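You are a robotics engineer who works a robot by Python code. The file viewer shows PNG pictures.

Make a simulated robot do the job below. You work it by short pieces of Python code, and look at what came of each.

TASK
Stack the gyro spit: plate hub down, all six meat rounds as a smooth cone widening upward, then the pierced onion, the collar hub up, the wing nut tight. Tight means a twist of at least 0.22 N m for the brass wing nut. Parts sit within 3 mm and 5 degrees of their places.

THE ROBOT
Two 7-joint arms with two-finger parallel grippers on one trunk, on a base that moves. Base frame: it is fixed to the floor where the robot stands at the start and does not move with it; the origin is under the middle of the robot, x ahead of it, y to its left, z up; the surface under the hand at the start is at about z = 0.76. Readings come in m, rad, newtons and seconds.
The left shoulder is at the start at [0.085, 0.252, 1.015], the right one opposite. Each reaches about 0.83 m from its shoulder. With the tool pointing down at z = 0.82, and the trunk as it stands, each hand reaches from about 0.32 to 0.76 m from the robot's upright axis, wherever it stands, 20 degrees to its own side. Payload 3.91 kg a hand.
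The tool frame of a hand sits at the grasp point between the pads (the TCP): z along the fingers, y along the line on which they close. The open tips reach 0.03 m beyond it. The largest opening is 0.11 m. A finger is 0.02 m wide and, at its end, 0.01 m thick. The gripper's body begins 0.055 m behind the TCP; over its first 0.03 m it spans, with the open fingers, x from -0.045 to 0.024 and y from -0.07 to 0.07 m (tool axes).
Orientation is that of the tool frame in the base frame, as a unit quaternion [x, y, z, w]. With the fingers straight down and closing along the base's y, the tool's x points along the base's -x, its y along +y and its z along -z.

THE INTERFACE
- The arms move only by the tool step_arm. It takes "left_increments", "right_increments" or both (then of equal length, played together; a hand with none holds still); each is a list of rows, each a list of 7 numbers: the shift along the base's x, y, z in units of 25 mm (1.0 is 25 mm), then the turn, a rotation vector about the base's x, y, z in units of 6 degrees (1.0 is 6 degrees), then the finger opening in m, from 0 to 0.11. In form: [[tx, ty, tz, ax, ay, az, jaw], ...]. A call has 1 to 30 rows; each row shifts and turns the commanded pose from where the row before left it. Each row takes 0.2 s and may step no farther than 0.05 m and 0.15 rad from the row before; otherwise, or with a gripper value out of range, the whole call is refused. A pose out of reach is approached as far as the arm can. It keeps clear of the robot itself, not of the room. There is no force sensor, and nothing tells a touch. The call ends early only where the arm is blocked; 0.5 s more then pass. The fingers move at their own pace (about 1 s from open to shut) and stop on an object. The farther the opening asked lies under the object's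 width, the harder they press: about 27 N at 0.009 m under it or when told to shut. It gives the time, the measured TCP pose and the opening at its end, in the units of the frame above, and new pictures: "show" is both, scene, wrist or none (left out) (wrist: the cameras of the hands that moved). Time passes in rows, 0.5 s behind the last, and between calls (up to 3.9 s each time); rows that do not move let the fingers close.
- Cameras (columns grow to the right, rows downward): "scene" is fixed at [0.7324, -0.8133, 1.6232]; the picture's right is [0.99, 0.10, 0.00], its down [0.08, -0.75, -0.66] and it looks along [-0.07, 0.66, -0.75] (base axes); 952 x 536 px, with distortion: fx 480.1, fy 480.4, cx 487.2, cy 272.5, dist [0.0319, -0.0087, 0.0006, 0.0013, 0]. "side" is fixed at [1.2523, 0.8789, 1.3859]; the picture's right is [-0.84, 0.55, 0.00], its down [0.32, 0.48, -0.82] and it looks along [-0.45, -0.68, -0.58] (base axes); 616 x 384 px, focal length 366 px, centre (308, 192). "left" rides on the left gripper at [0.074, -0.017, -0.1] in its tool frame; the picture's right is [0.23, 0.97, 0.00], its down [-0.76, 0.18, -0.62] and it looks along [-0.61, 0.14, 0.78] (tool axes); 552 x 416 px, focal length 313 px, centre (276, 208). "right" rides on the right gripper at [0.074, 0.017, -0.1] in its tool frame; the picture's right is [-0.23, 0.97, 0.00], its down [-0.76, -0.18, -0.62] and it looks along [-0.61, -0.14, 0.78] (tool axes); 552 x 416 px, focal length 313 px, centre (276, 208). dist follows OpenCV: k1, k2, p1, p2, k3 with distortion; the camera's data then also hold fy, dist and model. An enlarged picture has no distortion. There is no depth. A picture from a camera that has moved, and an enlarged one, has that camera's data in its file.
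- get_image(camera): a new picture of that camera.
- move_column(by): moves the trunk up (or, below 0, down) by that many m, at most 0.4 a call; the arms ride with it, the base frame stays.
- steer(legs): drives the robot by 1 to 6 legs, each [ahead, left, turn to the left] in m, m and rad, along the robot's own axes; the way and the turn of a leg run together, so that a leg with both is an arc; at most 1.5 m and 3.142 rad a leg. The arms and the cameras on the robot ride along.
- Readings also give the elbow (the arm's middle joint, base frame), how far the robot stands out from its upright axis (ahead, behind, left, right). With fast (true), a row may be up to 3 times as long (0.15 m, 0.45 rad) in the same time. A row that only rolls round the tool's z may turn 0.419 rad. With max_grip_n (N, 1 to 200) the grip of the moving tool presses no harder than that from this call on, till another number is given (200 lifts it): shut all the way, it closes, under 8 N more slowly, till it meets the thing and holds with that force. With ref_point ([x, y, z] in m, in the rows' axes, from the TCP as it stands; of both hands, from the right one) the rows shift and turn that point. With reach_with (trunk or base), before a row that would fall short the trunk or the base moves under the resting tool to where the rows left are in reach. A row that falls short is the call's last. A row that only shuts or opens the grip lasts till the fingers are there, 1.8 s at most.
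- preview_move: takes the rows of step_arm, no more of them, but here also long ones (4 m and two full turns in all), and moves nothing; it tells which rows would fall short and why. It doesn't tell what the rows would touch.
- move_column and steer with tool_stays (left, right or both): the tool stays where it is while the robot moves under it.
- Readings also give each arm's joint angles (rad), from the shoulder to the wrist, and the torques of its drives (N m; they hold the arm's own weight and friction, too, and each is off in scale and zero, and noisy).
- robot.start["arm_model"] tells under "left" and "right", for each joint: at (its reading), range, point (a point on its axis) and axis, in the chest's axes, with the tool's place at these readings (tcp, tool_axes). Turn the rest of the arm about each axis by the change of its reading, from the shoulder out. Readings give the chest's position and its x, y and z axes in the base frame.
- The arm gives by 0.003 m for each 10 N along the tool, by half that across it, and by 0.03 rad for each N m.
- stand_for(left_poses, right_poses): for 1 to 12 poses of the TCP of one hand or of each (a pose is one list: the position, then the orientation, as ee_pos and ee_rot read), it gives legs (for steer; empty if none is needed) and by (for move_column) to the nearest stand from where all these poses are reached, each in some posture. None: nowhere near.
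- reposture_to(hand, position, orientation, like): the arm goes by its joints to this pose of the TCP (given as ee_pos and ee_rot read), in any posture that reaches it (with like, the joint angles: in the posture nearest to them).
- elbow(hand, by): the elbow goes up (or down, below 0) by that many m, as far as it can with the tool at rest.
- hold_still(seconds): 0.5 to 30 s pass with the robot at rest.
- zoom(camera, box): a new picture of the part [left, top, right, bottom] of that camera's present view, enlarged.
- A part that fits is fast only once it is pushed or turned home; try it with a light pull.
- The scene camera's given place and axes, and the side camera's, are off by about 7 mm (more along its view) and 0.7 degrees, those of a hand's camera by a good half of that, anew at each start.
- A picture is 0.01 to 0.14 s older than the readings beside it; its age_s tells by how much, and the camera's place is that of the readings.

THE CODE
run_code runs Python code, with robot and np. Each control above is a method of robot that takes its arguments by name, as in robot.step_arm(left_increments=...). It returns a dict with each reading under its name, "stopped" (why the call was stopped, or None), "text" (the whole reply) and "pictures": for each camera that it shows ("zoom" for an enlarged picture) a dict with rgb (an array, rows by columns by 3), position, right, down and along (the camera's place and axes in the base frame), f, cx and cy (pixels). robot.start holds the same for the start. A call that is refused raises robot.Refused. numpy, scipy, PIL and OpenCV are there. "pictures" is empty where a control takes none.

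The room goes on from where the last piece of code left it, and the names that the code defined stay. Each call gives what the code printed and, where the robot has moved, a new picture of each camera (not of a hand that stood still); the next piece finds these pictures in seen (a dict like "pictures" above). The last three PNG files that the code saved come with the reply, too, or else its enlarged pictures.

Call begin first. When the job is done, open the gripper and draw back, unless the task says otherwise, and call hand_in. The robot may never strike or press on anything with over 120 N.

Request:
begin()

```text
The code runs in /workdir/runs/start0.
time: 0.0
left_ee_pos: [0.4468, 0.22, 1.0936]
left_ee_rot: [0.0, 1.0, 0.0, 0.0]
left_finger_gap: 0.11
left_joint angles: [2.651, 0.757, -1.349, 1.772, 2.056, -2.011, 1.162]
left_joint torques: [13.54, -1.92, 7.2, -2.6, -0.05, -0.04, -0.04]
left_elbow: [0.3105, 0.4581, 1.1388]
right_ee_pos: [0.3284, -0.1598, 1.0055]
right_ee_rot: [0.0, 1.0, 0.001, 0.001]
right_finger_gap: 0.1099
right_joint angles: [2.246, 0.637, -0.941, 2.3, -1.049, 2.011, -1.342]
right_joint torques: [12.84, -0.45, 6.12, -3.07, 0.03, 0.01, 0.0]
right_elbow: [0.3656, -0.4312, 1.0513]
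trunk travel left (down, up): [-0.275, 0.239]
robot x, y, heading: [0.0007, -0.0015, 0.003]
stands out: [0.496, 0.319, 0.532, 0.507]
chest position: [0.0689, 0.0006, 1.0265]
chest axes: [[0.82, 0.0, -0.5723], [0.0, 1.0, 0.0], [0.5723, 0.0, 0.82]]
at 0 s; pictures: scene, right, left, side
```

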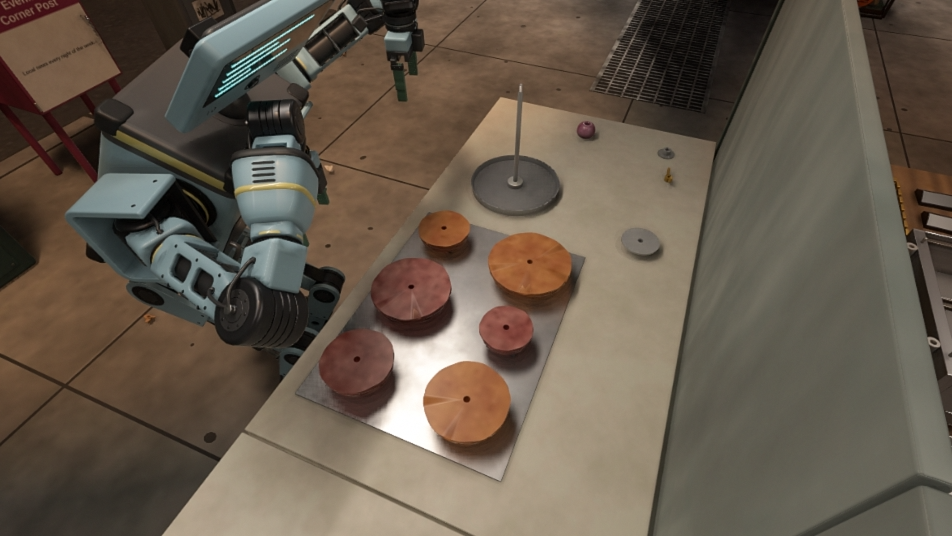

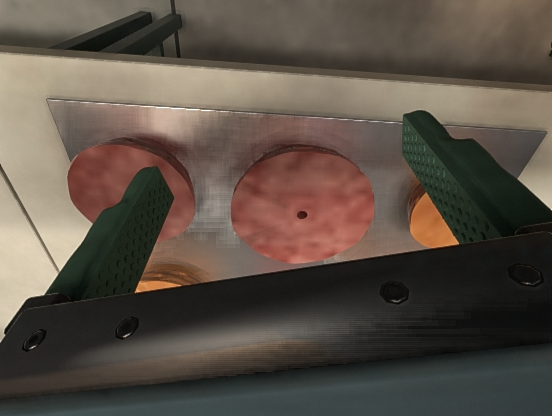

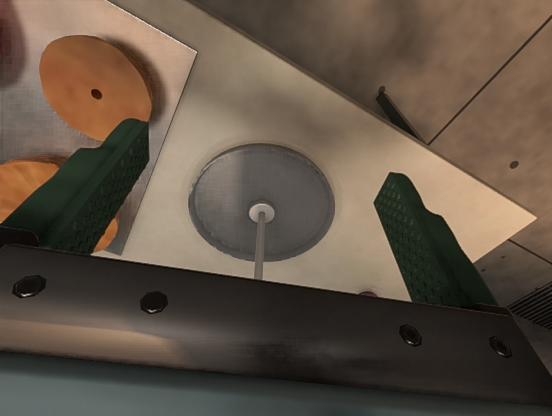

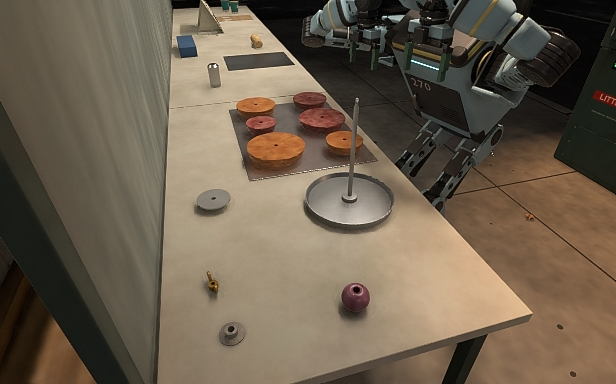

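```python
import json
print(robot.start.keys())
print(robot.start['arm_model'])
print({k:{kk:vv for kk,vv in v.items() if kk!='rgb'} for k,v in robot.start['pictures'].items()})
from PIL import Image
def sv(p,name): Image.fromarray(p['rgb']).save(name)
z=robot.zoom(camera='scene',box=[440,70,720,280]); print({k:v for k,v in z['pictures']['zoom'].items() if k!='rgb'}, z['pictures']['zoom']['rgb'].shape)
sv(z['pictures']['zoom'],'a.png')
z=robot.zoom(camera='scene',box=[290,190,600,470]);sv(z['pictures']['zoom'],'b.png')
z=robot.zoom(camera='side',box=[170,170,410,360]);sv(z['pictures']['zoom'],'c.png')
```

```text
dict_keys(['stopped', 'text', 'time', 'left_ee_pos', 'left_ee_rot', 'left_finger_gap', 'left_joint angles', 'left_joint torques', 'left_elbow', 'right_ee_pos', 'right_ee_rot', 'right_finger_gap', 'right_joint angles', 'right_joint torques', 'right_elbow', 'trunk travel left (down, up)', 'robot x, y, heading', 'stands out', 'chest position', 'chest axes', 'pictures', 'arm_model'])
{'left': {'at': [2.65098, 0.75817, -1.34827, 1.77116, 2.05652, -2.0101, 1.16309], 'range': [[-1.15192, 2.96706], [-0.40143, 2.56563], [-2.56563, 2.56563], [0.03491, 2.51327], [-2.86234, 2.86234], [-2.00713, 2.00713], [-3.00197, 3.00197]], 'point': [[0.02, 0.182, 0.0], [0.02, 0.252, 0.0], [0.0542, 0.3207, 0.0639], [0.1375, 0.4596, 0.234], [0.1533, 0.3939, 0.3114], [0.1639, 0.2203, 0.4272], [0.1954, 0.2203, 0.3821]], 'axis': [[0.0, -1.0, 0.0], [-0.882, 0.0, 0.4712], [-0.3421, -0.6876, -0.6404], [0.9318, -0.1602, -0.3258], [-0.0509, 0.8309, -0.5541], [-0.7528, -0.3965, -0.5254], [-0.5723, 0.0, 0.82]], 'slides': [False, False, False, False, False, False, False], 'tcp': [0.2727, 0.2203, 0.2714], 'tool_axes': [[-0.82, 0.0, -0.5723], [0.0, 1.0, 0.0], [0.5723, 0.0, -0.82]]}, 'right': {'at': [2.24606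, 0.63757, -0.94056, 2.29982, -1.04859, 2.00992, -1.34181], 'range': [[-1.15192, 2.96706], [-0.40143, 2.56563], [-2.56563, 2.56563], [0.03491, 2.51327], [-2.86234, 2.86234], [-2.00713, 2.00713], [-3.00197, 3.00197]], 'point': [[0.02, -0.182, 0.0], [0.02, -0.252, 0.0], [0.0826, -0.3114, 0.0501], [0.2289, -0.4306, 0.19], [0.2026, -0.3444, 0.2393], [0.1164, -0.1604, 0.2879], [0.1479, -0.1603, 0.2428]], 'axis': [[0.0, -1.0, 0.0], [0.6251, 0.0, -0.7805], [0.6272, -0.5952, 0.5023], [-0.7788, -0.4735, 0.4114], [-0.4126, 0.8807, 0.2327], [-0.7979, -0.2262, -0.5587], [0.5731, 0.0022, -0.8194]], 'slides': [False, False, False, False, False, False, False], 'tcp': [0.2253, -0.16, 0.1322], 'tool_axes': [[-0.8195, 0.0008, -0.5731], [-0.0006, 1.0, 0.0023], [0.5731, 0.0022, -0.8194]]}}
{'scene': {'position': array([ 0.7324, -0.8133,  1.6232]), 'right': array([0.995 , 0.1001, 0.    ]), 'down': array([ 0.0752, -0.7477, -0.6597]), 'along': array([-0.066 ,  0.6564, -0.7515]), 'f': 480.1, 'cx': 487.2, 'cy': 272.5, 'fy': 480.4, 'dist': array([ 0.0319, -0.0087,  0.0006,  0.0013,  0.    ]), 'model': 'radial', 'age_s': 0.062}, 'right': {'position': array([ 0.2552, -0.1429,  1.1075]), 'right': array([0.2268, 0.974 , 0.0025]), 'down': array([ 0.7605, -0.1787,  0.6242]), 'along': array([ 0.6084, -0.1398, -0.7812]), 'f': 313.1, 'cx': 276.0, 'cy': 208.0, 'age_s': 0.022}, 'left': {'position': array([0.3728, 0.2036, 1.1936]), 'right': array([-2.258e-01,  9.741e-01,  5.000e-04]), 'down': array([0.7619, 0.1763, 0.6233]), 'along': array([ 0.6071,  0.141 , -0.782 ]), 'f': 313.1, 'cx': 276.0, 'cy': 208.0, 'age_s': 0.043}, 'side': {'position': array([1.2523, 0.8789, 1.3859]), 'right': array([-0.836 ,  0.5487,  0.    ]), 'down': array([ 0.3162,  0.4818, -0.8172]), 'along': array([-0.4484, -0.6832, -0.5763]),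 'f': 366.5, 'cx': 308.0, 'cy': 192.0, 'age_s': 0.053}}
{'position': array([ 0.7324, -0.8133,  1.6232]), 'right': array([0.995 , 0.1001, 0.    ]), 'down': array([ 0.0752, -0.7477, -0.6597]), 'along': array([-0.066 ,  0.6564, -0.7515]), 'f': 1232.9, 'cx': 240.1, 'cy': 517.3, 'age_s': 0.062} (537, 952, 3)
at 0 s; pictures: a.png, b.png, c.png
```

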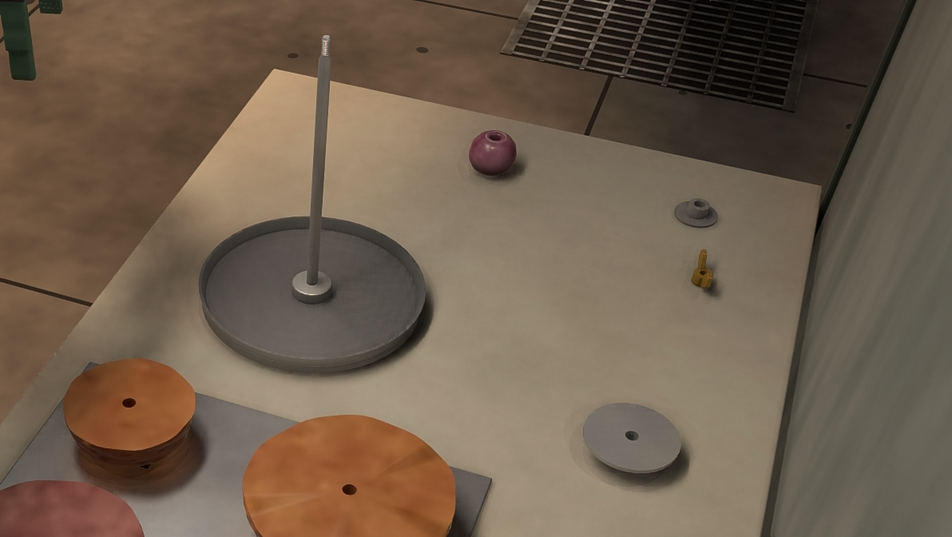

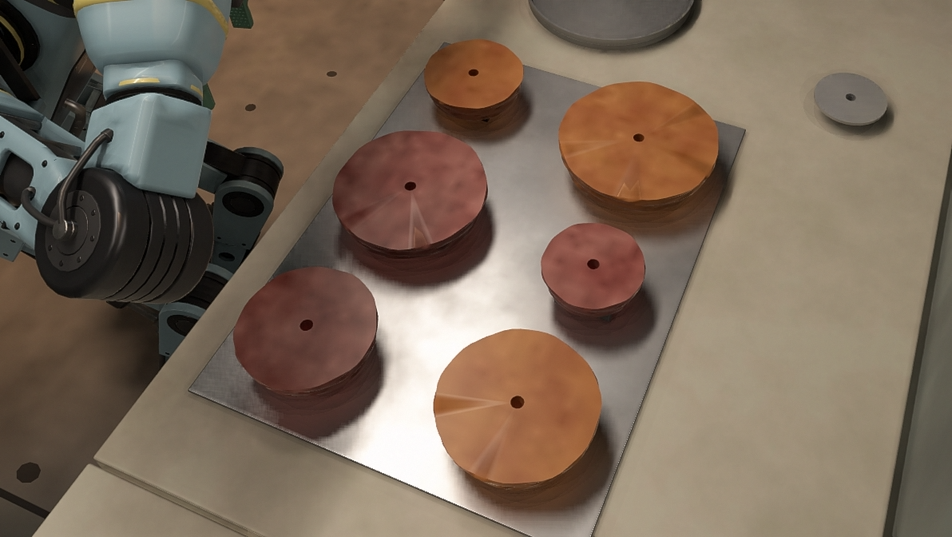

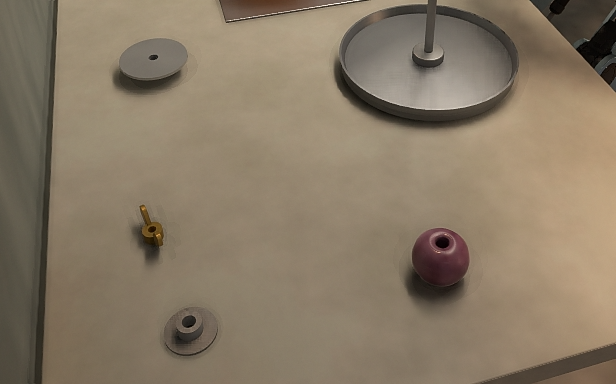

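```python
Z={}
def zm(cam,box,name=None):
    z=robot.zoom(camera=cam,box=box)['pictures']['zoom']
    if name: sv(z,name); Z[name]=z
    return z
zm('side',[225,80,385,180],'a.png')
zm('side',[300,85,410,235],'b.png')
zm('scene',[480,70,560,130],'c.png')
for k in Z: print(k,Z[k]['rgb'].shape,Z[k]['f'],Z[k]['cx'],Z[k]['cy'])
```

```text
a.png (384, 616, 3) 1407.3 319.5 430.1
b.png (384, 616, 3) 938.2 187.7 273.9
c.png (537, 952, 3) 4327.5 182.1 1816.0
at 0 s; pictures: a.png, b.png, c.png
```

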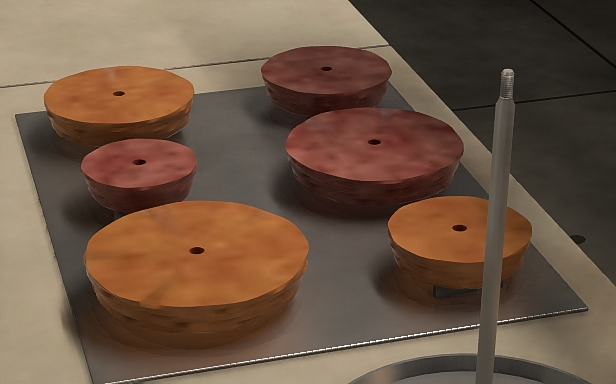

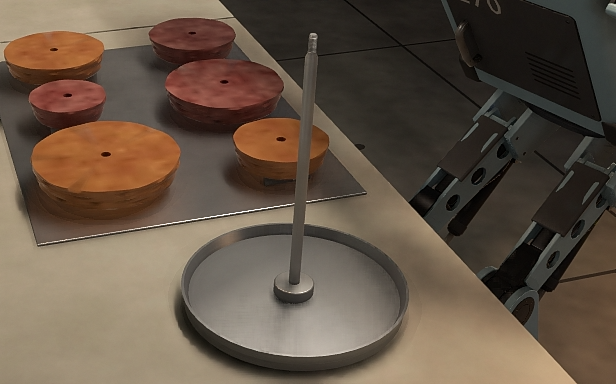

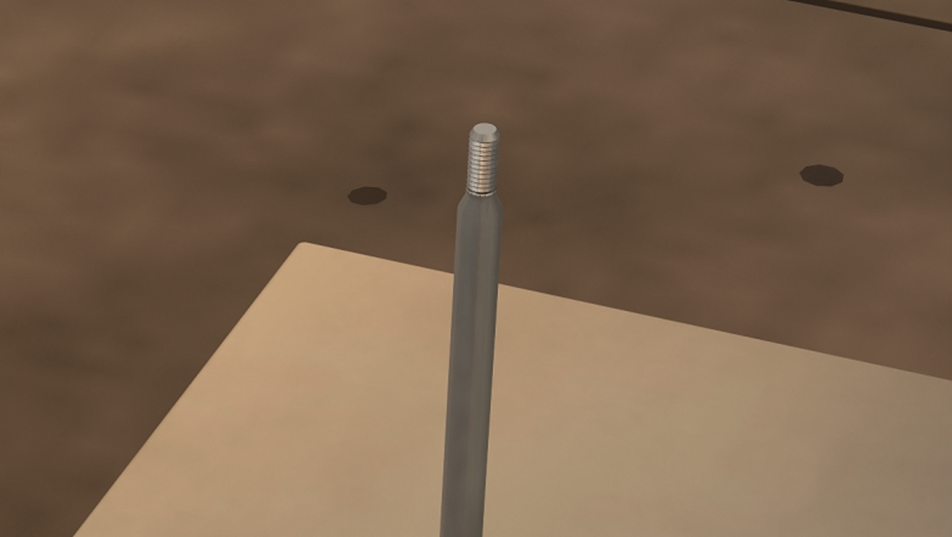

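```python
zm('side',[315,122,375,165],'a.png')
zm('scene',[395,200,495,280],'b.png')
zm('side',[238,105,310,175],'c.png')
```

```text
at 0 s; pictures: a.png, b.png, c.png
```

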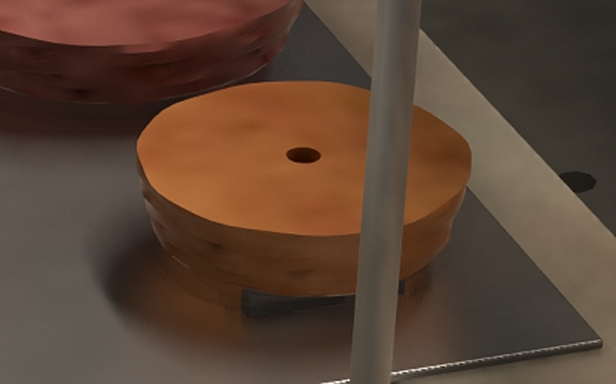

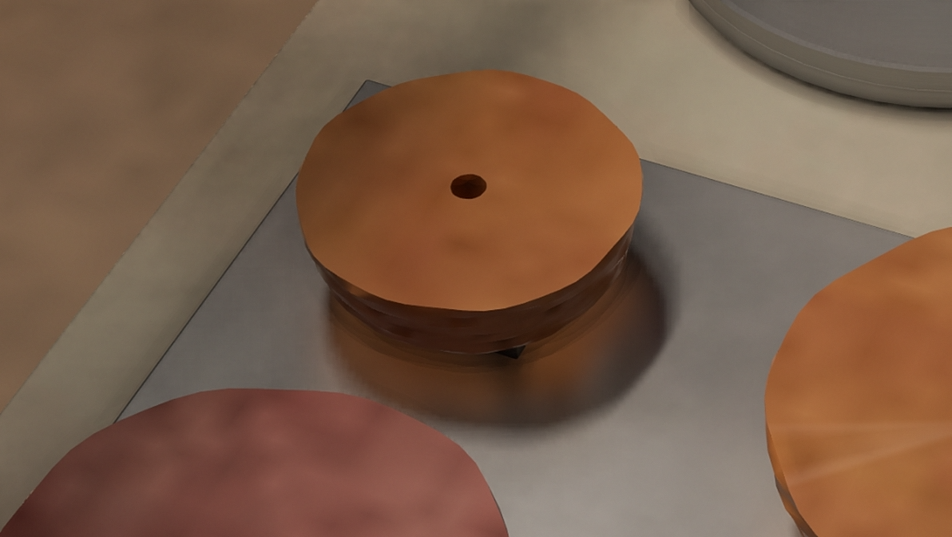

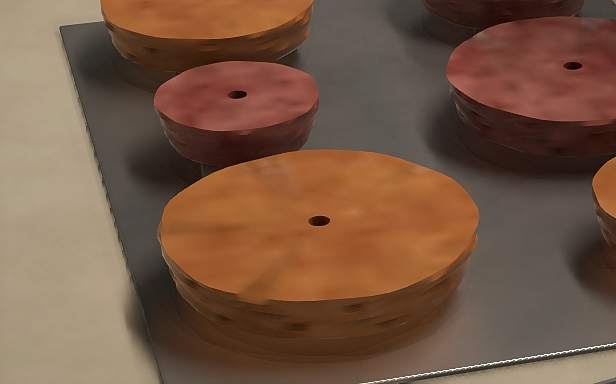

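```python
import cv2
from scipy.spatial.transform import Rotation as Rot
from scipy.optimize import least_squares
np.set_printoptions(precision=4,suppress=True,linewidth=160)
def camR(p): return np.array([p['right'],p['down'],p['along']]).T
def ray(p,u,v):
    fy=p.get('fy',p['f'])
    if 'dist' in p:
        K=np.array([[p['f'],0,p['cx']],[0,fy,p['cy']],[0,0,1.]])
        x,y=cv2.undistortPoints(np.array([[[u,v]]],float),K,np.array(p['dist']))[0,0]
    else: x,y=(u-p['cx'])/p['f'],(v-p['cy'])/fy
    d=camR(p)@np.array([x,y,1.]); return np.array(p['position']),d/np.linalg.norm(d)
def proj(p,X):
    X=np.atleast_2d(X); c=(X-p['position'])@camR(p); x=c[:,0]/c[:,2]; y=c[:,1]/c[:,2]
    if 'dist' in p:
        k1,k2,p1,p2,k3=p['dist']; r2=x*x+y*y; s=1+k1*r2+k2*r2*r2
        x,y=x*s+2*p1*x*y+p2*(r2+2*x*x),y*s+p1*(r2+2*y*y)+2*p2*x*y
    return np.c_[p['f']*x+p['cx'],p.get('fy',p['f'])*y+p['cy']].squeeze()
def tri(obs):
    A=np.zeros((3,3));b=np.zeros(3);rs=[ray(*o) for o in obs]
    for o,d in rs:
        M=np.eye(3)-np.outer(d,d);A+=M;b+=M@o
    X=np.linalg.solve(A,b)
    return X,[round(float(np.linalg.norm(np.cross(X-o,d)))*1000,1) for o,d in rs]
def onz(p,u,v,z):
    o,d=ray(p,u,v); return o+d*(z-o[2])/d[2]
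S0=robot.start['pictures']; sc=S0['scene']; sd=S0['side']
pts={'tip':((520.7,84.5),(357,98.5)),'base':((515.5,181.5),(349.5,197)),
'A_or_small':((444.5,228.3),(344.5,139.3)),'B_or_big':((529.5,261.5),(276,145.3)),'C_red_big':((411,286.5),(322.3,117)),
'D_red_small':((506,327.3),(261.3,122.2)),'E_red_mid':((356.7,359),(309.7,98)),'F_or_mid':((466.5,399),(255.8,104.5)),
'plate':((640.5,240.7),(213,198.5)),'onion':((586.5,123.5),(356.5,289.7)),'collar':((666.7,150.5),(231.5,329)),'nut':((668.5,177.5),(213.3,283.5)),
'tcorner':((501.5,97.5),(532,315)),'traycorner':((585,256.5),(249.5,180.5))}
P={}
for k,(a,b) in pts.items():
    P[k],e=tri([(sc,*a),(sd,*b)]); print(k,P[k],e)
for k,w in {'A_or_small':100,'B_or_big':84,'C_red_big':80,'D_red_small':55,'E_red_mid':75,'F_or_mid':87,'plate':40}.items():
    if k[0]=='A': w=52
    dep=(P[k]-sc['position'])@sc['along']; print(k,w*dep/480)
print(tri([(S0['left'],96.5,94.5),(sc,444.5,228.3),(sd,344.5,139.3)]))
print(tri([(S0['right'],302,215),(sc,411,286.5),(sd,322.3,117)]))
```

```text
tip [0.7033 0.2517 1.0713] [0.5, 0.5]
base [0.7043 0.255  0.7896] [0.9, 0.9]
A_or_small [0.5435 0.02   0.8208] [1.5, 1.5]
B_or_big [ 0.7543 -0.0698  0.8207] [0.3, 0.3]
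C_red_big [ 0.501  -0.1692  0.8217] [0.9, 0.9]
D_red_small [ 0.7136 -0.255   0.8213] [0.9, 0.9]
E_red_mid [ 0.4342 -0.3566  0.8221] [1.3, 1.3]
F_or_mid [ 0.6543 -0.4179  0.8217] [0.9, 0.9]
plate [1.0227 0.0548 0.7896] [1.5, 1.5]
onion [0.9058 0.5303 0.8112] [2.7, 2.7]
collar [1.1436 0.456  0.7812] [2.1, 2.1]
nut [1.1314 0.3301 0.7777] [1.4, 1.4]
tcorner [0.6269 0.7434 0.7652] [2.1, 2.1]
traycorner [0.8894 0.004  0.7728] [1.2, 1.2]
A_or_small 0.12593501441457486
B_or_big 0.19069114418120697
C_red_big 0.1733890594189091
D_red_small 0.11118835039359844
E_red_mid 0.14398049014554454
F_or_mid 0.15714207172307987
plate 0.09809673709300633
(array([0.5438, 0.0224, 0.8198]), [2.4, 1.9, 2.7])
(array([ 0.4998, -0.168 ,  0.82  ]), [2.7, 1.5, 2.4])
at 0 s; pictures: none, as the robot has not moved
```

```python
zm('side',[340,0,616,260],'a.png')
zm('scene',[40,0,460,420],'b.png')
e1=onz(sc,501.5,97.5,0.765);e2=onz(sc,247,431,0.765);print(e1,e2,np.degrees(np.arctan2(*(e1-e2)[[0,1]])))
w1=onz(sc,715,141,0.765);w2=onz(sc,648,534,0.765);print(w1,w2,np.degrees(np.arctan2(*(w1-w2)[[0,1]])))
print(robot.start['text'])
```

```text
[0.6252 0.7468 0.765 ] [ 0.2575 -0.4916  0.765 ] 16.53834162050095
[1.3033 0.5452 0.765 ] [ 0.9675 -0.59    0.765 ] 16.481296203232784
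time: 0.0
left_ee_pos: [0.4468, 0.22, 1.0936]
left_ee_rot: [0.0, 1.0, 0.0, 0.0]
left_finger_gap: 0.11
left_joint angles: [2.651, 0.757, -1.349, 1.772, 2.056, -2.011, 1.162]
left_joint torques: [13.54, -1.92, 7.2, -2.6, -0.05, -0.04, -0.04]
left_elbow: [0.3105, 0.4581, 1.1388]
right_ee_pos: [0.3284, -0.1598, 1.0055]
right_ee_rot: [0.0, 1.0, 0.001, 0.001]
right_finger_gap: 0.1099
right_joint angles: [2.246, 0.637, -0.941, 2.3, -1.049, 2.011, -1.342]
right_joint torques: [12.84, -0.45, 6.12, -3.07, 0.03, 0.01, 0.0]
right_elbow: [0.3656, -0.4312, 1.0513]
trunk travel left (down, up): [-0.275, 0.239]
robot x, y, heading: [0.0007, -0.0015, 0.003]
stands out: [0.496, 0.319, 0.532, 0.507]
chest position: [0.0689, 0.0006, 1.0265]
chest axes: [[0.82, 0.0, -0.5723], [0.0, 1.0, 0.0], [0.5723, 0.0, 0.82]]
at 0 s; pictures: a.png, b.png
```

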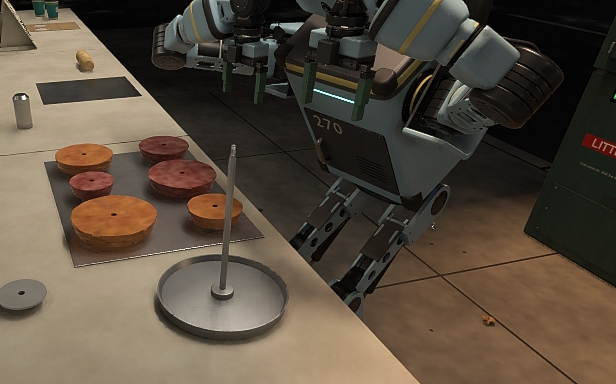

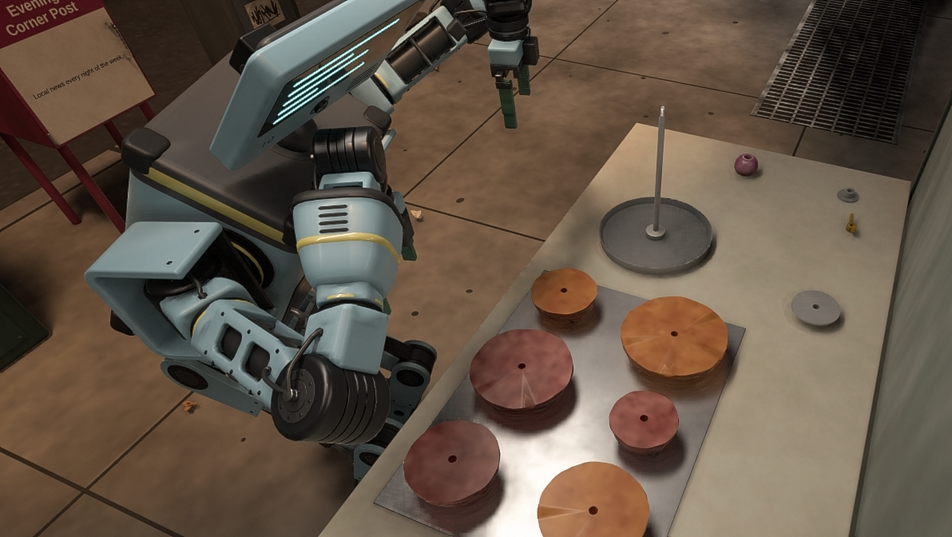

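```python
TH=np.radians(-16.5)
U=np.array([np.cos(TH),np.sin(TH),0]);V=np.array([-np.sin(TH),np.cos(TH),0]);ZZ=np.array([0,0,1.])
def uv(X): return np.array([X@U,X@V,X[2]])
def W(u,v,z): return u*U+v*V+z*ZZ
for k in P: print(k,uv(P[k]))
AM=robot.start['arm_model']
def fk(h,q,full=False):
    m=AM[h];R=np.eye(3);t=np.zeros(3);pts=[];axs=[]
    for i in range(7):
        a=np.array(m['axis'][i]);a=a/np.linalg.norm(a);p=np.array(m['point'][i])
        pts.append(R@p+t);axs.append(R@a)
        Ri=Rot.from_rotvec(a*(q[i]-m['at'][i])).as_matrix()
        t=R@(p-Ri@p)+t;R=R@Ri
    tcp=R@np.array(m['tcp'])+t;Rt=R@np.array(m['tool_axes']).T
    return (tcp,Rt,np.array(pts),np.array(axs)) if full else (tcp,Rt)
last=robot.start
def pose(h,r=None):
    r=r or last
    return np.array(r[h+'_ee_pos']),Rot.from_quat(r[h+'_ee_rot']).as_matrix()
def chest(r=None):
    r=r or last
    return np.array(r['chest position']),np.array(r['chest axes']).T
CMD={}
def sync(hs=('left','right'),jaw=False):
    for h in hs:
        p,R=pose(h); CMD[h]=[p,R,CMD[h][2] if h in CMD else 0.11]
sync()
def show(r=None):
    r=r or last
    print('t',r['time'],'stopped',r['stopped'],'base',r['robot x, y, heading'],'chest',r['chest position'],'trav',r['trunk travel left (down, up)'],'out',r['stands out'])
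    for h in ('left','right'):
        p,R=pose(h,r)
        print(' ',h,'uv',uv(p),'err mm',np.round((p-CMD[h][0])*1000,1),'rot mrad',np.round(Rot.from_matrix(R@CMD[h][1].T).as_rotvec()*1000,1),'gap',r[h+'_finger_gap'],'\n     q',r[h+'_joint angles'],'tq',r[h+'_joint torques'],'elb',uv(np.array(r[h+'_elbow'])))
def mkrows(tg,step=0.03,astep=0.12,n=None):
    N=1
    for h,(p,R,j) in tg.items():
        N=max(N,int(np.ceil(np.linalg.norm(p-CMD[h][0])/step-1e-9)),int(np.ceil(np.linalg.norm(Rot.from_matrix(R@CMD[h][1].T).as_rotvec())/astep-1e-9)))
    if n: N=max(N,n)
    rows={}
    for h,(p,R,j) in tg.items():
        d=(p-CMD[h][0])/N/0.025;a=Rot.from_matrix(R@CMD[h][1].T).as_rotvec()/N/np.radians(6)
        rows[h]=[[*map(float,d),*map(float,a),float(j)] for _ in range(N)]
    return rows
def norm_t(h,t):
    t=list(t)+[None]*(3-len(t))
    return [np.array(t[0],float) if t[0] is not None else CMD[h][0].copy(),t[1] if t[1] is not None else CMD[h][1].copy(),t[2] if t[2] is not None else CMD[h][2]]
def play(rows,**kw):
    global last
    N=len(next(iter(rows.values())))
    for i in range(0,N,30):
        last=robot.step_arm(**{h+'_increments':rows[h][i:i+30] for h in rows},**kw)
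        if last['stopped']:
            print('STOPPED',last['stopped']); sync(list(rows)); 
            for h in rows: CMD[h][2]=rows[h][i][6]
            raise RuntimeError(last['text'][:600])
        for h in rows:
            for r in rows[h][i:i+30]:
                CMD[h][0]=CMD[h][0]+np.array(r[:3])*0.025
                CMD[h][1]=Rot.from_rotvec(np.array(r[3:6])*np.radians(6)).as_matrix()@CMD[h][1]; CMD[h][2]=r[6]
    return last
def mv(left=None,right=None,step=0.03,astep=0.12,n=None,**kw):
    tg={h:norm_t(h,t) for h,t in (('left',left),('right',right)) if t is not None}
    return play(mkrows(tg,step,astep,n),**kw)
def pv(left=None,right=None,step=0.05,astep=0.15):
    tg={h:norm_t(h,t) for h,t in (('left',left),('right',right)) if t is not None}
    rows=mkrows(tg,step,astep)
    r=robot.preview_move(**{h+'_increments':rows[h][:30] for h in rows}); return r
def col(by,**kw):
    global last
    last=robot.move_column(by=by,**kw); sync(); return last
def Rtool(z,x):
    z=np.array(z,float);z/=np.linalg.norm(z);x=np.array(x,float);x=x-z*(x@z);x/=np.linalg.norm(x)
    return np.array([x,np.cross(z,x),z]).T
for h in ('left','right'):
    c,Rc=chest();p,R=fk(h,last[h+'_joint angles']);print(c+Rc@p,pose(h)[0])
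col(0.1);show();print(last['text'])
```

```text
tip [0.6029 0.4411 1.0713]
base [0.6029 0.4446 0.7896]
A_or_small [0.5155 0.1735 0.8208]
B_or_big [0.7431 0.1473 0.8207]
C_red_big [ 0.5284 -0.02    0.8217]
D_red_small [ 0.7566 -0.0418  0.8213]
E_red_mid [ 0.5176 -0.2186  0.8221]
F_or_mid [ 0.746  -0.2149  0.8217]
plate [0.965  0.343  0.7896]
onion [0.7179 0.7657 0.8112]
collar [0.967  0.762  0.7812]
nut [0.9911 0.6378 0.7777]
tcorner [0.3899 0.8908 0.7652]
traycorner [0.8516 0.2565 0.7728]
[0.4477 0.2207 1.0927] [0.4468 0.22   1.0936]
[ 0.3293 -0.1595  1.0058] [ 0.3284 -0.1598  1.0055]
t 1.8 stopped None base [0.0007, -0.0015, 0.003] chest [0.0515, 0.0002, 1.1217] trav [-0.375, 0.139] out [0.498, 0.299, 0.525, 0.509]
  left uv [0.3663 0.339  1.1931] err mm [0. 0. 0.] rot mrad [0. 0. 0.] gap 0.11 
     q [2.559, 0.733, -1.379, 1.703, 2.037, -2.011, 1.112] tq [14.49, -2.29, 7.44, -2.65, 0.03, -0.09, 0.02] elb [0.1604 0.5202 1.2412]
  right uv [ 0.3607 -0.0602  1.1044] err mm [0. 0. 0.] rot mrad [0. 0. 0.] gap 0.1099 
     q [2.159, 0.648, -0.976, 2.246, -1.077, 2.011, -1.408] tq [13.44, -1.06, 6.61, -3.14, 0.1, 0.08, 0.04] elb [ 0.4584 -0.3178  1.15  ]
time: 1.8
left_ee_pos: [0.4475, 0.221, 1.1931]
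left_ee_rot: [-0.001, 1.0, 0.0, -0.002]
left_finger_gap: 0.11
left_joint angles: [2.559, 0.733, -1.379, 1.703, 2.037, -2.011, 1.112]
left_joint torques: [14.49, -2.29, 7.44, -2.65, 0.03, -0.09, 0.02]
left_elbow: [0.3015, 0.4532, 1.2412]
right_ee_pos: [0.3287, -0.1602, 1.1044]
right_ee_rot: [0.0, 1.0, 0.001, -0.001]
right_finger_gap: 0.1099
right_joint angles: [2.159, 0.648, -0.976, 2.246, -1.077, 2.011, -1.408]
right_joint torques: [13.44, -1.06, 6.61, -3.14, 0.1, 0.08, 0.04]
right_elbow: [0.3493, -0.4349, 1.15]
trunk travel left (down, up): [-0.375, 0.139]
robot x, y, heading: [0.0007, -0.0015, 0.003]
stands out: [0.498, 0.299, 0.525, 0.509]
chest position: [0.0515, 0.0002, 1.1217]
chest axes: [[0.8751, 0.0, -0.4839], [0.0, 1.0, 0.0], [0.4839, 0.0, 0.8751]]
at 2 s; pictures: scene, right, left, side
```

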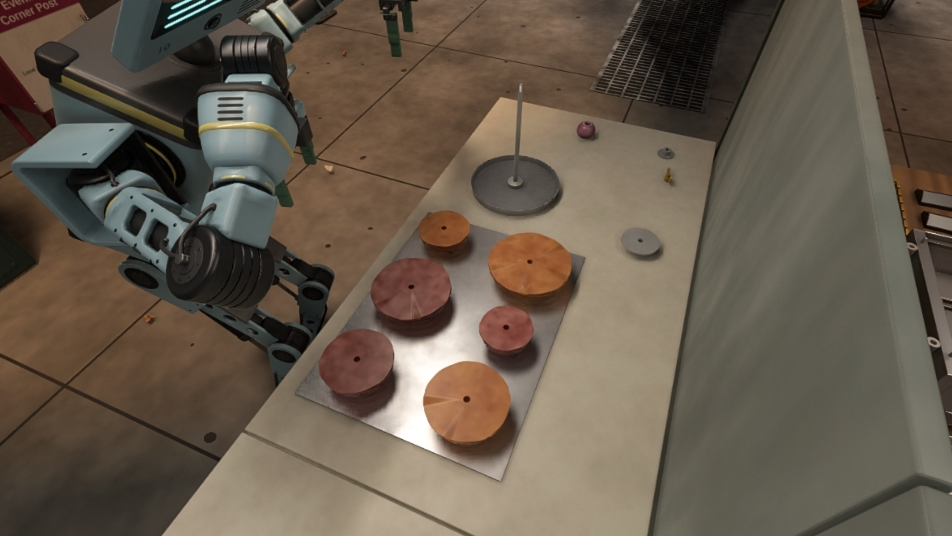

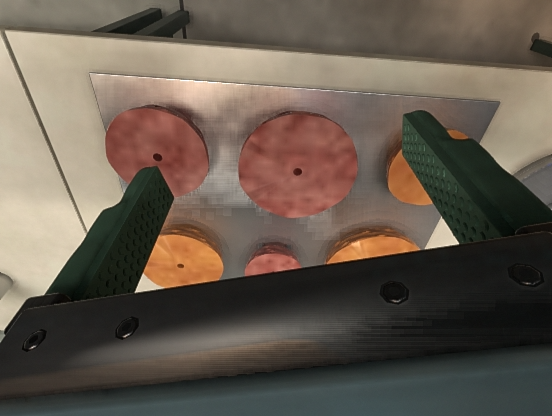

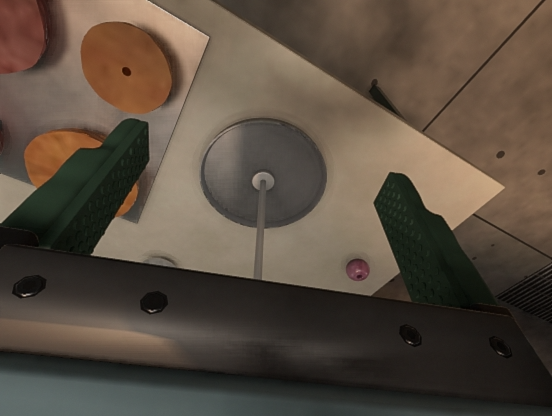

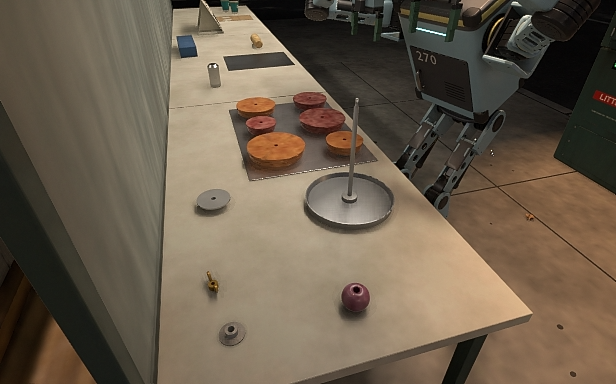

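```python
def Rz(a): return Rot.from_rotvec([0,0,np.radians(a)]).as_matrix()
def Rax(ax,a): return Rot.from_rotvec(np.array(ax)*np.radians(a)).as_matrix()
RD=np.array([[-1,0,0],[0,1,0],[0,0,-1.]])
for s in (1,-1):
    r=pv(right=(np.array([0.42,-0.16,1.08]),Rz(s*90)@RD)); print(r['text'])
print(r.keys())
```

```text
right hand would fall short: row 10, 11 (row 10: joint 6, 7 at its end (1 is at the shoulder); short by 0.006 m and 0.087 rad; another posture of the arm reaches the last pose; with reach_with the robot looks for a place from which the rows are in reach)
every row is in reach
dict_keys(['stopped', 'text', 'every row is in reach', 'pictures'])
at 2 s; pictures: scene, side
```

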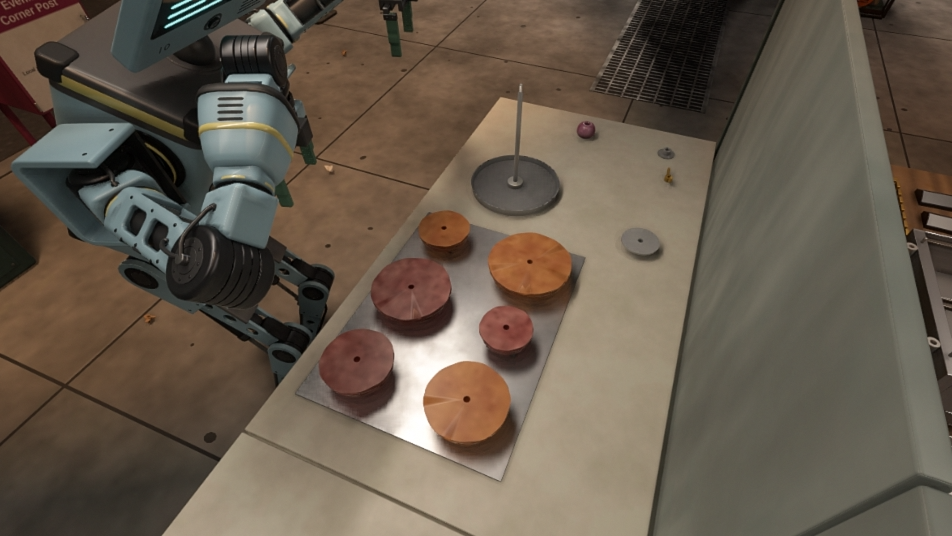

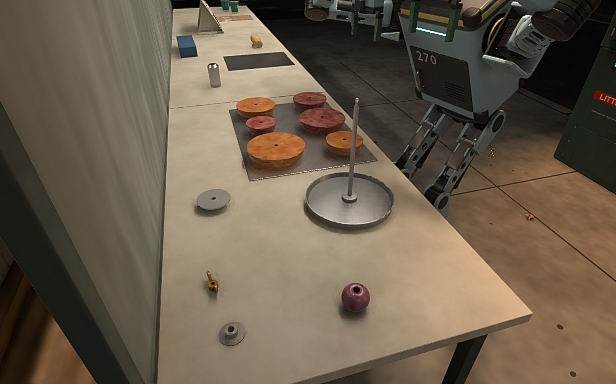

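```python
mv(right=(np.array([0.38,-0.16,1.02]),Rz(-90)@RD));show()
mv(right=(np.array([0.33,-0.16,0.95]),Rz(-179)@RD));show()
zm('scene',[200,200,400,420],'a.png')
```

```text
t 5.0 stopped None base [0.0007, -0.0015, 0.003] chest [0.0508, -0.0004, 1.1227] trav [-0.375, 0.139] out [0.497, 0.299, 0.526, 0.525]
  left uv [0.3656 0.3389 1.192 ] err mm [-0.7  0.1 -1.1] rot mrad [ 0. -2.  0.] gap 0.11 
     q [2.553, 0.735, -1.381, 1.707, 2.035, -2.007, 1.112] tq [13.89, -1.73, 7.18, -2.55, -0.01, -0.02, -0.05] elb [0.1602 0.5221 1.2377]
  right uv [ 0.4104 -0.0446  1.0213] err mm [0.8 0.7 1.3] rot mrad [-0.  -0.  -4.2] gap 0.1099 
     q [2.346, 0.764, -1.534, 2.215, -1.278, 1.632, -0.103] tq [13.19, -1.73, 7.54, -2.48, 0.01, -0.05, 0.02] elb [ 0.4394 -0.3531  1.1874]
t 8.2 stopped None base [0.0007, -0.0015, 0.003] chest [0.0508, -0.0004, 1.1227] trav [-0.375, 0.139] out [0.497, 0.299, 0.526, 0.535]
  left uv [0.3656 0.3388 1.1918] err mm [-0.7  0.  -1.3] rot mrad [ 0. -2.  0.] gap 0.11 
     q [2.553, 0.735, -1.381, 1.707, 2.035, -2.007, 1.112] tq [14.45, -1.5, 7.36, -2.76, -0.03, -0.1, -0.04] elb [0.1602 0.5221 1.2377]
  right uv [ 0.3636 -0.0597  0.9523] err mm [ 1.7 -0.5  2.3] rot mrad [-2.  -0.  -5.5] gap 0.1099 
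     q [2.361, 0.784, -1.758, 2.433, -1.422, 1.433, 1.604] tq [12.72, -1.18, 7.23, -1.71, 0.06, 0.09, -0.03] elb [ 0.4376 -0.3565  1.1802]
at 8 s; pictures: scene, right, side, a.png
```

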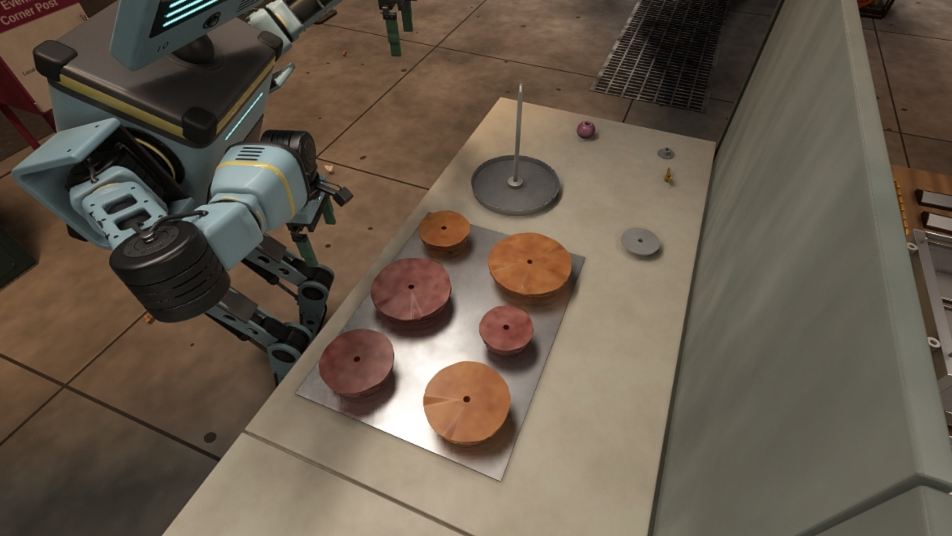

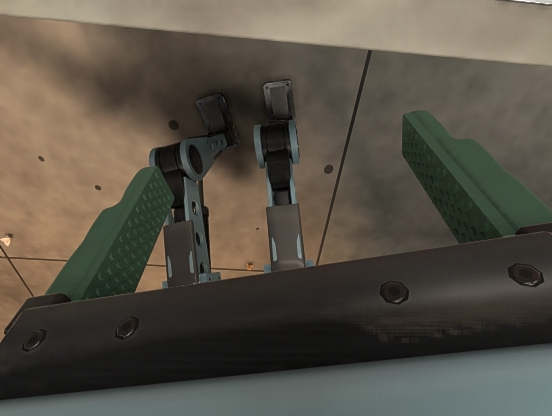

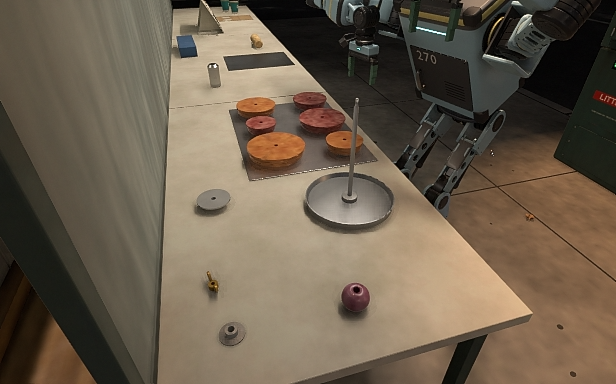

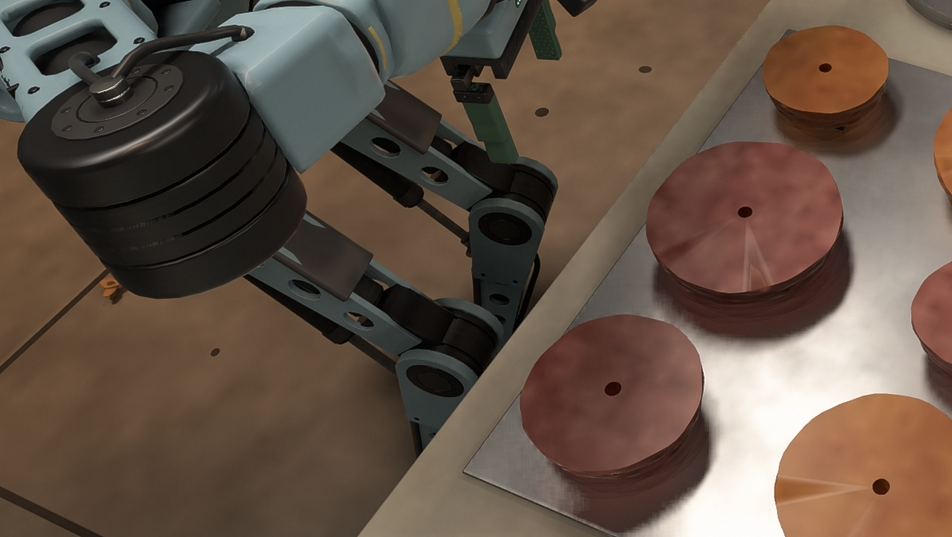

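```python
def err(h): 
    p,R=pose(h); return np.round((p-CMD[h][0])*1000,1),np.round(Rot.from_matrix(R@CMD[h][1].T).as_rotvec()*1000,1)
for i in range(3):
    mv(right=(None,));print('zero',err('right'))
for i in range(6):
    mv(right=(CMD['right'][0]+np.array([0.03,0,0.03])*(-1)**i,));print(err('right'))
def zoomat(cam,X,pic=None,k=6):
    pic=pic or robot.get_image(camera=cam)['pictures'][cam]
    H,Wd=pic['rgb'].shape[:2]
    u,v=proj(pic,X)
    if not(0<u<Wd and 0<v<H) or (X-pic['position'])@pic['along']<0: return None
    w,h=Wd/k/2,H/k/2
    u=np.clip(u,w,Wd-w);v=np.clip(v,h,H-h)
    return robot.zoom(camera=cam,box=[int(round(u-w)),int(round(v-h)),int(round(u+w)),int(round(v+h))])['pictures']['zoom']
def findhole(z,X,dia=0.015,thr=0.72,srch=0.02):
    u,v=proj(z,X);dep=(X-z['position'])@z['along'];s=z['f']/dep
    im=cv2.GaussianBlur(z['rgb'].astype(np.float32),(0,0),1.0).sum(2)
    H,Wd=im.shape;yy,xx=np.mgrid[:H,:Wd];rr=np.hypot(xx-u,yy-v)
    if (rr<srch*s).sum()<20: return None
    bg=np.median(im[rr<(srch+0.005)*s])
    m=(im<bg*thr).astype(np.uint8)
    cs,_=cv2.findContours(m,cv2.RETR_EXTERNAL,cv2.CHAIN_APPROX_NONE);best=None
    for c in cs:
        if len(c)<12: continue
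        hull=cv2.convexHull(c)
        if len(hull)<6: continue
        e=cv2.fitEllipse(c);(cx,cy),(a,b),an=e
        d=np.hypot(cx-u,cy-v)/s
        fill=cv2.contourArea(c)/(np.pi*a*b/4)
        if d<srch and 0.7*dia<max(a,b)/s<1.4*dia and 0.93<fill<1.07 and cv2.contourArea(c)/cv2.contourArea(hull)>0.93:
            if best is None or d<best[0]: best=(d,cx+0.5,cy+0.5,max(a,b)/s,e)
    return best
def tile(ims,name,n=3,w=320):
    ims=[cv2.resize(i,(w,int(w*0.75))) if i.shape[:2]!=(int(w*.75),w) else i for i in ims]
    while len(ims)%n: ims.append(np.zeros_like(ims[0]))
    Image.fromarray(np.vstack([np.hstack(ims[i:i+n]) for i in range(0,len(ims),n)])).save(name)
def crop(im,u,v,w=160):
    h=int(w*.75);p=cv2.copyMakeBorder(im,h,h,w,w,cv2.BORDER_CONSTANT);u=int(np.clip(u,0,im.shape[1]))+w;v=int(np.clip(v,0,im.shape[0]))+h
    return p[v-h//2:v+h//2,u-w//2:u+w//2].copy()
LM={k[0]:P[k].copy() for k in P if k[1]=='_'};LM['plate']=P['plate'].copy()
OBS=[]
def observe(cam,keys=None,dbg=None):
    pic=robot.get_image(camera=cam)['pictures'][cam];got=[]
    for k in keys or LM:
        z=zoomat(cam,LM[k],pic)
        if z is None: continue
        b=findhole(z,LM[k])
        if b is None: continue
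        OBS.append(dict(cam=cam,k=k,pic={a:c for a,c in z.items() if a!='rgb'},uv=(b[1],b[2]),tool=pose(cam) if cam in CMD else None));got.append((k,round(b[0]*1000,1),round(b[3]*1000,1)))
        if dbg is not None:
            im=z['rgb'].copy();cv2.ellipse(im,b[4],(0,255,0),1);dbg.append(crop(im,b[1],b[2]))
    print(cam,got)
dbg=[];observe('scene',dbg=dbg);observe('side',dbg=dbg);observe('left',dbg=dbg);tile(dbg,'a.png',5,200)
```

```text
zero (array([ 1.8, -0.5,  2.5]), array([-2. , -0. , -3.5]))
zero (array([ 1.8, -0.5,  2.6]), array([-2. , -0. , -3.5]))
zero (array([ 1.8, -0.6,  2.6]), array([-2. , -0. , -3.5]))
(array([ 0.1, -1.2,  2.2]), array([-2. ,  2. ,  0.5]))
(array([-0.1, -0.6,  1.7]), array([-2. , -0. , -1.5]))
(array([-0.8, -0.4,  0.6]), array([-2. ,  2. ,  0.5]))
(array([ 2. , -0.7,  2.6]), array([-6. , -2.1, -1.5]))
(array([2.2, 0.7, 2.6]), array([-6. , -0.1, -1.5]))
(array([ 1.2, -0.9,  1.2]), array([-4. , -0. , -1.5]))
scene [('A', np.float64(0.5), np.float64(12.7)), ('B', np.float64(0.1), np.float64(12.7)), ('C', np.float64(1.1), np.float64(13.1)), ('D', np.float64(1.1), np.float64(12.9)), ('E', np.float64(1.6), np.float64(13.4)), ('F', np.float64(1.3), np.float64(12.7)), ('plate', np.float64(2.2), np.float64(12.6))]
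side [('A', np.float64(1.4), np.float64(12.4)), ('B', np.float64(0.4), np.float64(12.4)), ('C', np.float64(1.1), np.float64(12.3)), ('D', np.float64(0.6), np.float64(12.6)), ('E', np.float64(1.8), np.float64(12.0)), ('F', np.float64(1.1), np.float64(12.0)), ('plate', np.float64(0.3), np.float64(12.7))]
left [('A', np.float64(4.5), np.float64(15.0))]
at 14 s; pictures: scene, side, a.png
```

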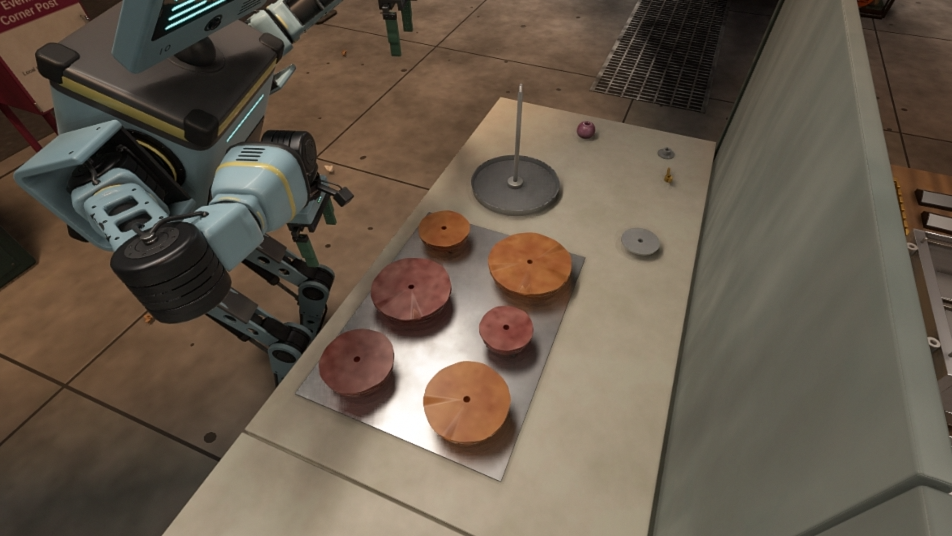

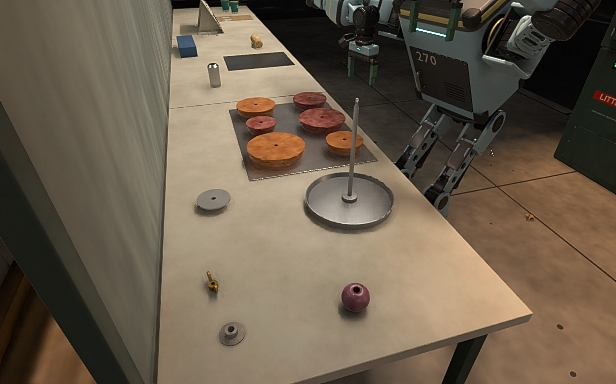

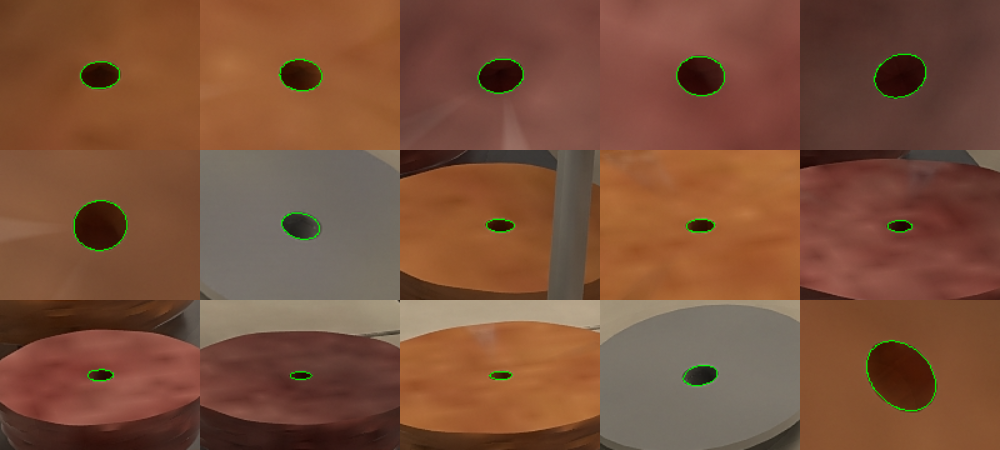

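```python
mv(right=(np.array([0.38,-0.2,1.05]),Rz(-90)@RD))
mv(right=(np.array([0.42,-0.2,1.1]),Rz(0)@RD))
def base(r=None):
    x,y,a=(r or last)['robot x, y, heading']; return np.array([x,y,0]),a
def goto(u,v,hd=-16.5,**kw):
    global last
    b,a=base();d=W(u,v,0)-b;da=np.radians(hd)-a
    legs=[]
    if abs(da)>0.01: legs.append([0,0,float(da)]);a+=da
    legs.append([float(d[0]*np.cos(a)+d[1]*np.sin(a)),float(-d[0]*np.sin(a)+d[1]*np.cos(a)),0])
    last=robot.steer(legs=legs,**kw);sync()
    b,a=base();print('base uv',uv(b)[:2],np.degrees(a),last['stopped'])
goto(0.1,0.0);show();print(last['text'][-300:])
```

```text
base uv [0.0996 0.0002] -16.844959176846203 None
t 23.4 stopped None base [0.0956, -0.0281, -0.294] chest [0.1439, -0.0415, 1.1196] trav [-0.375, 0.139] out [0.496, 0.3, 0.525, 0.539]
  left uv [0.5465 0.2178 1.1942] err mm [0. 0. 0.] rot mrad [0. 0. 0.] gap 0.11 
     q [2.566, 0.733, -1.384, 1.702, 2.04, -2.009, 1.11] tq [13.88, -1.66, 7.21, -2.46, -0.05, -0.03, -0.04] elb [0.4033 0.4481 1.2417]
  right uv [ 0.5171 -0.2034  1.1036] err mm [0. 0. 0.] rot mrad [0. 0. 0.] gap 0.1099 
     q [2.457, 0.808, -1.452, 1.988, -1.161, 1.813, -1.892] tq [13.81, -2.08, 7.8, -2.76, -0.01, -0.01, 0.02] elb [ 0.3979 -0.4723  1.2086]
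right_elbow: [0.2474, -0.5659, 1.2086]
trunk travel left (down, up): [-0.375, 0.139]
robot x, y, heading: [0.0956, -0.0281, -0.294]
stands out: [0.496, 0.3, 0.525, 0.539]
chest position: [0.1439, -0.0415, 1.1196]
chest axes: [[0.8374, -0.254, -0.484], [0.2902, 0.957, 0.0], [0.4632, -0.1405, 0.8751]]
at 23 s; pictures: scene, right, left, side
```

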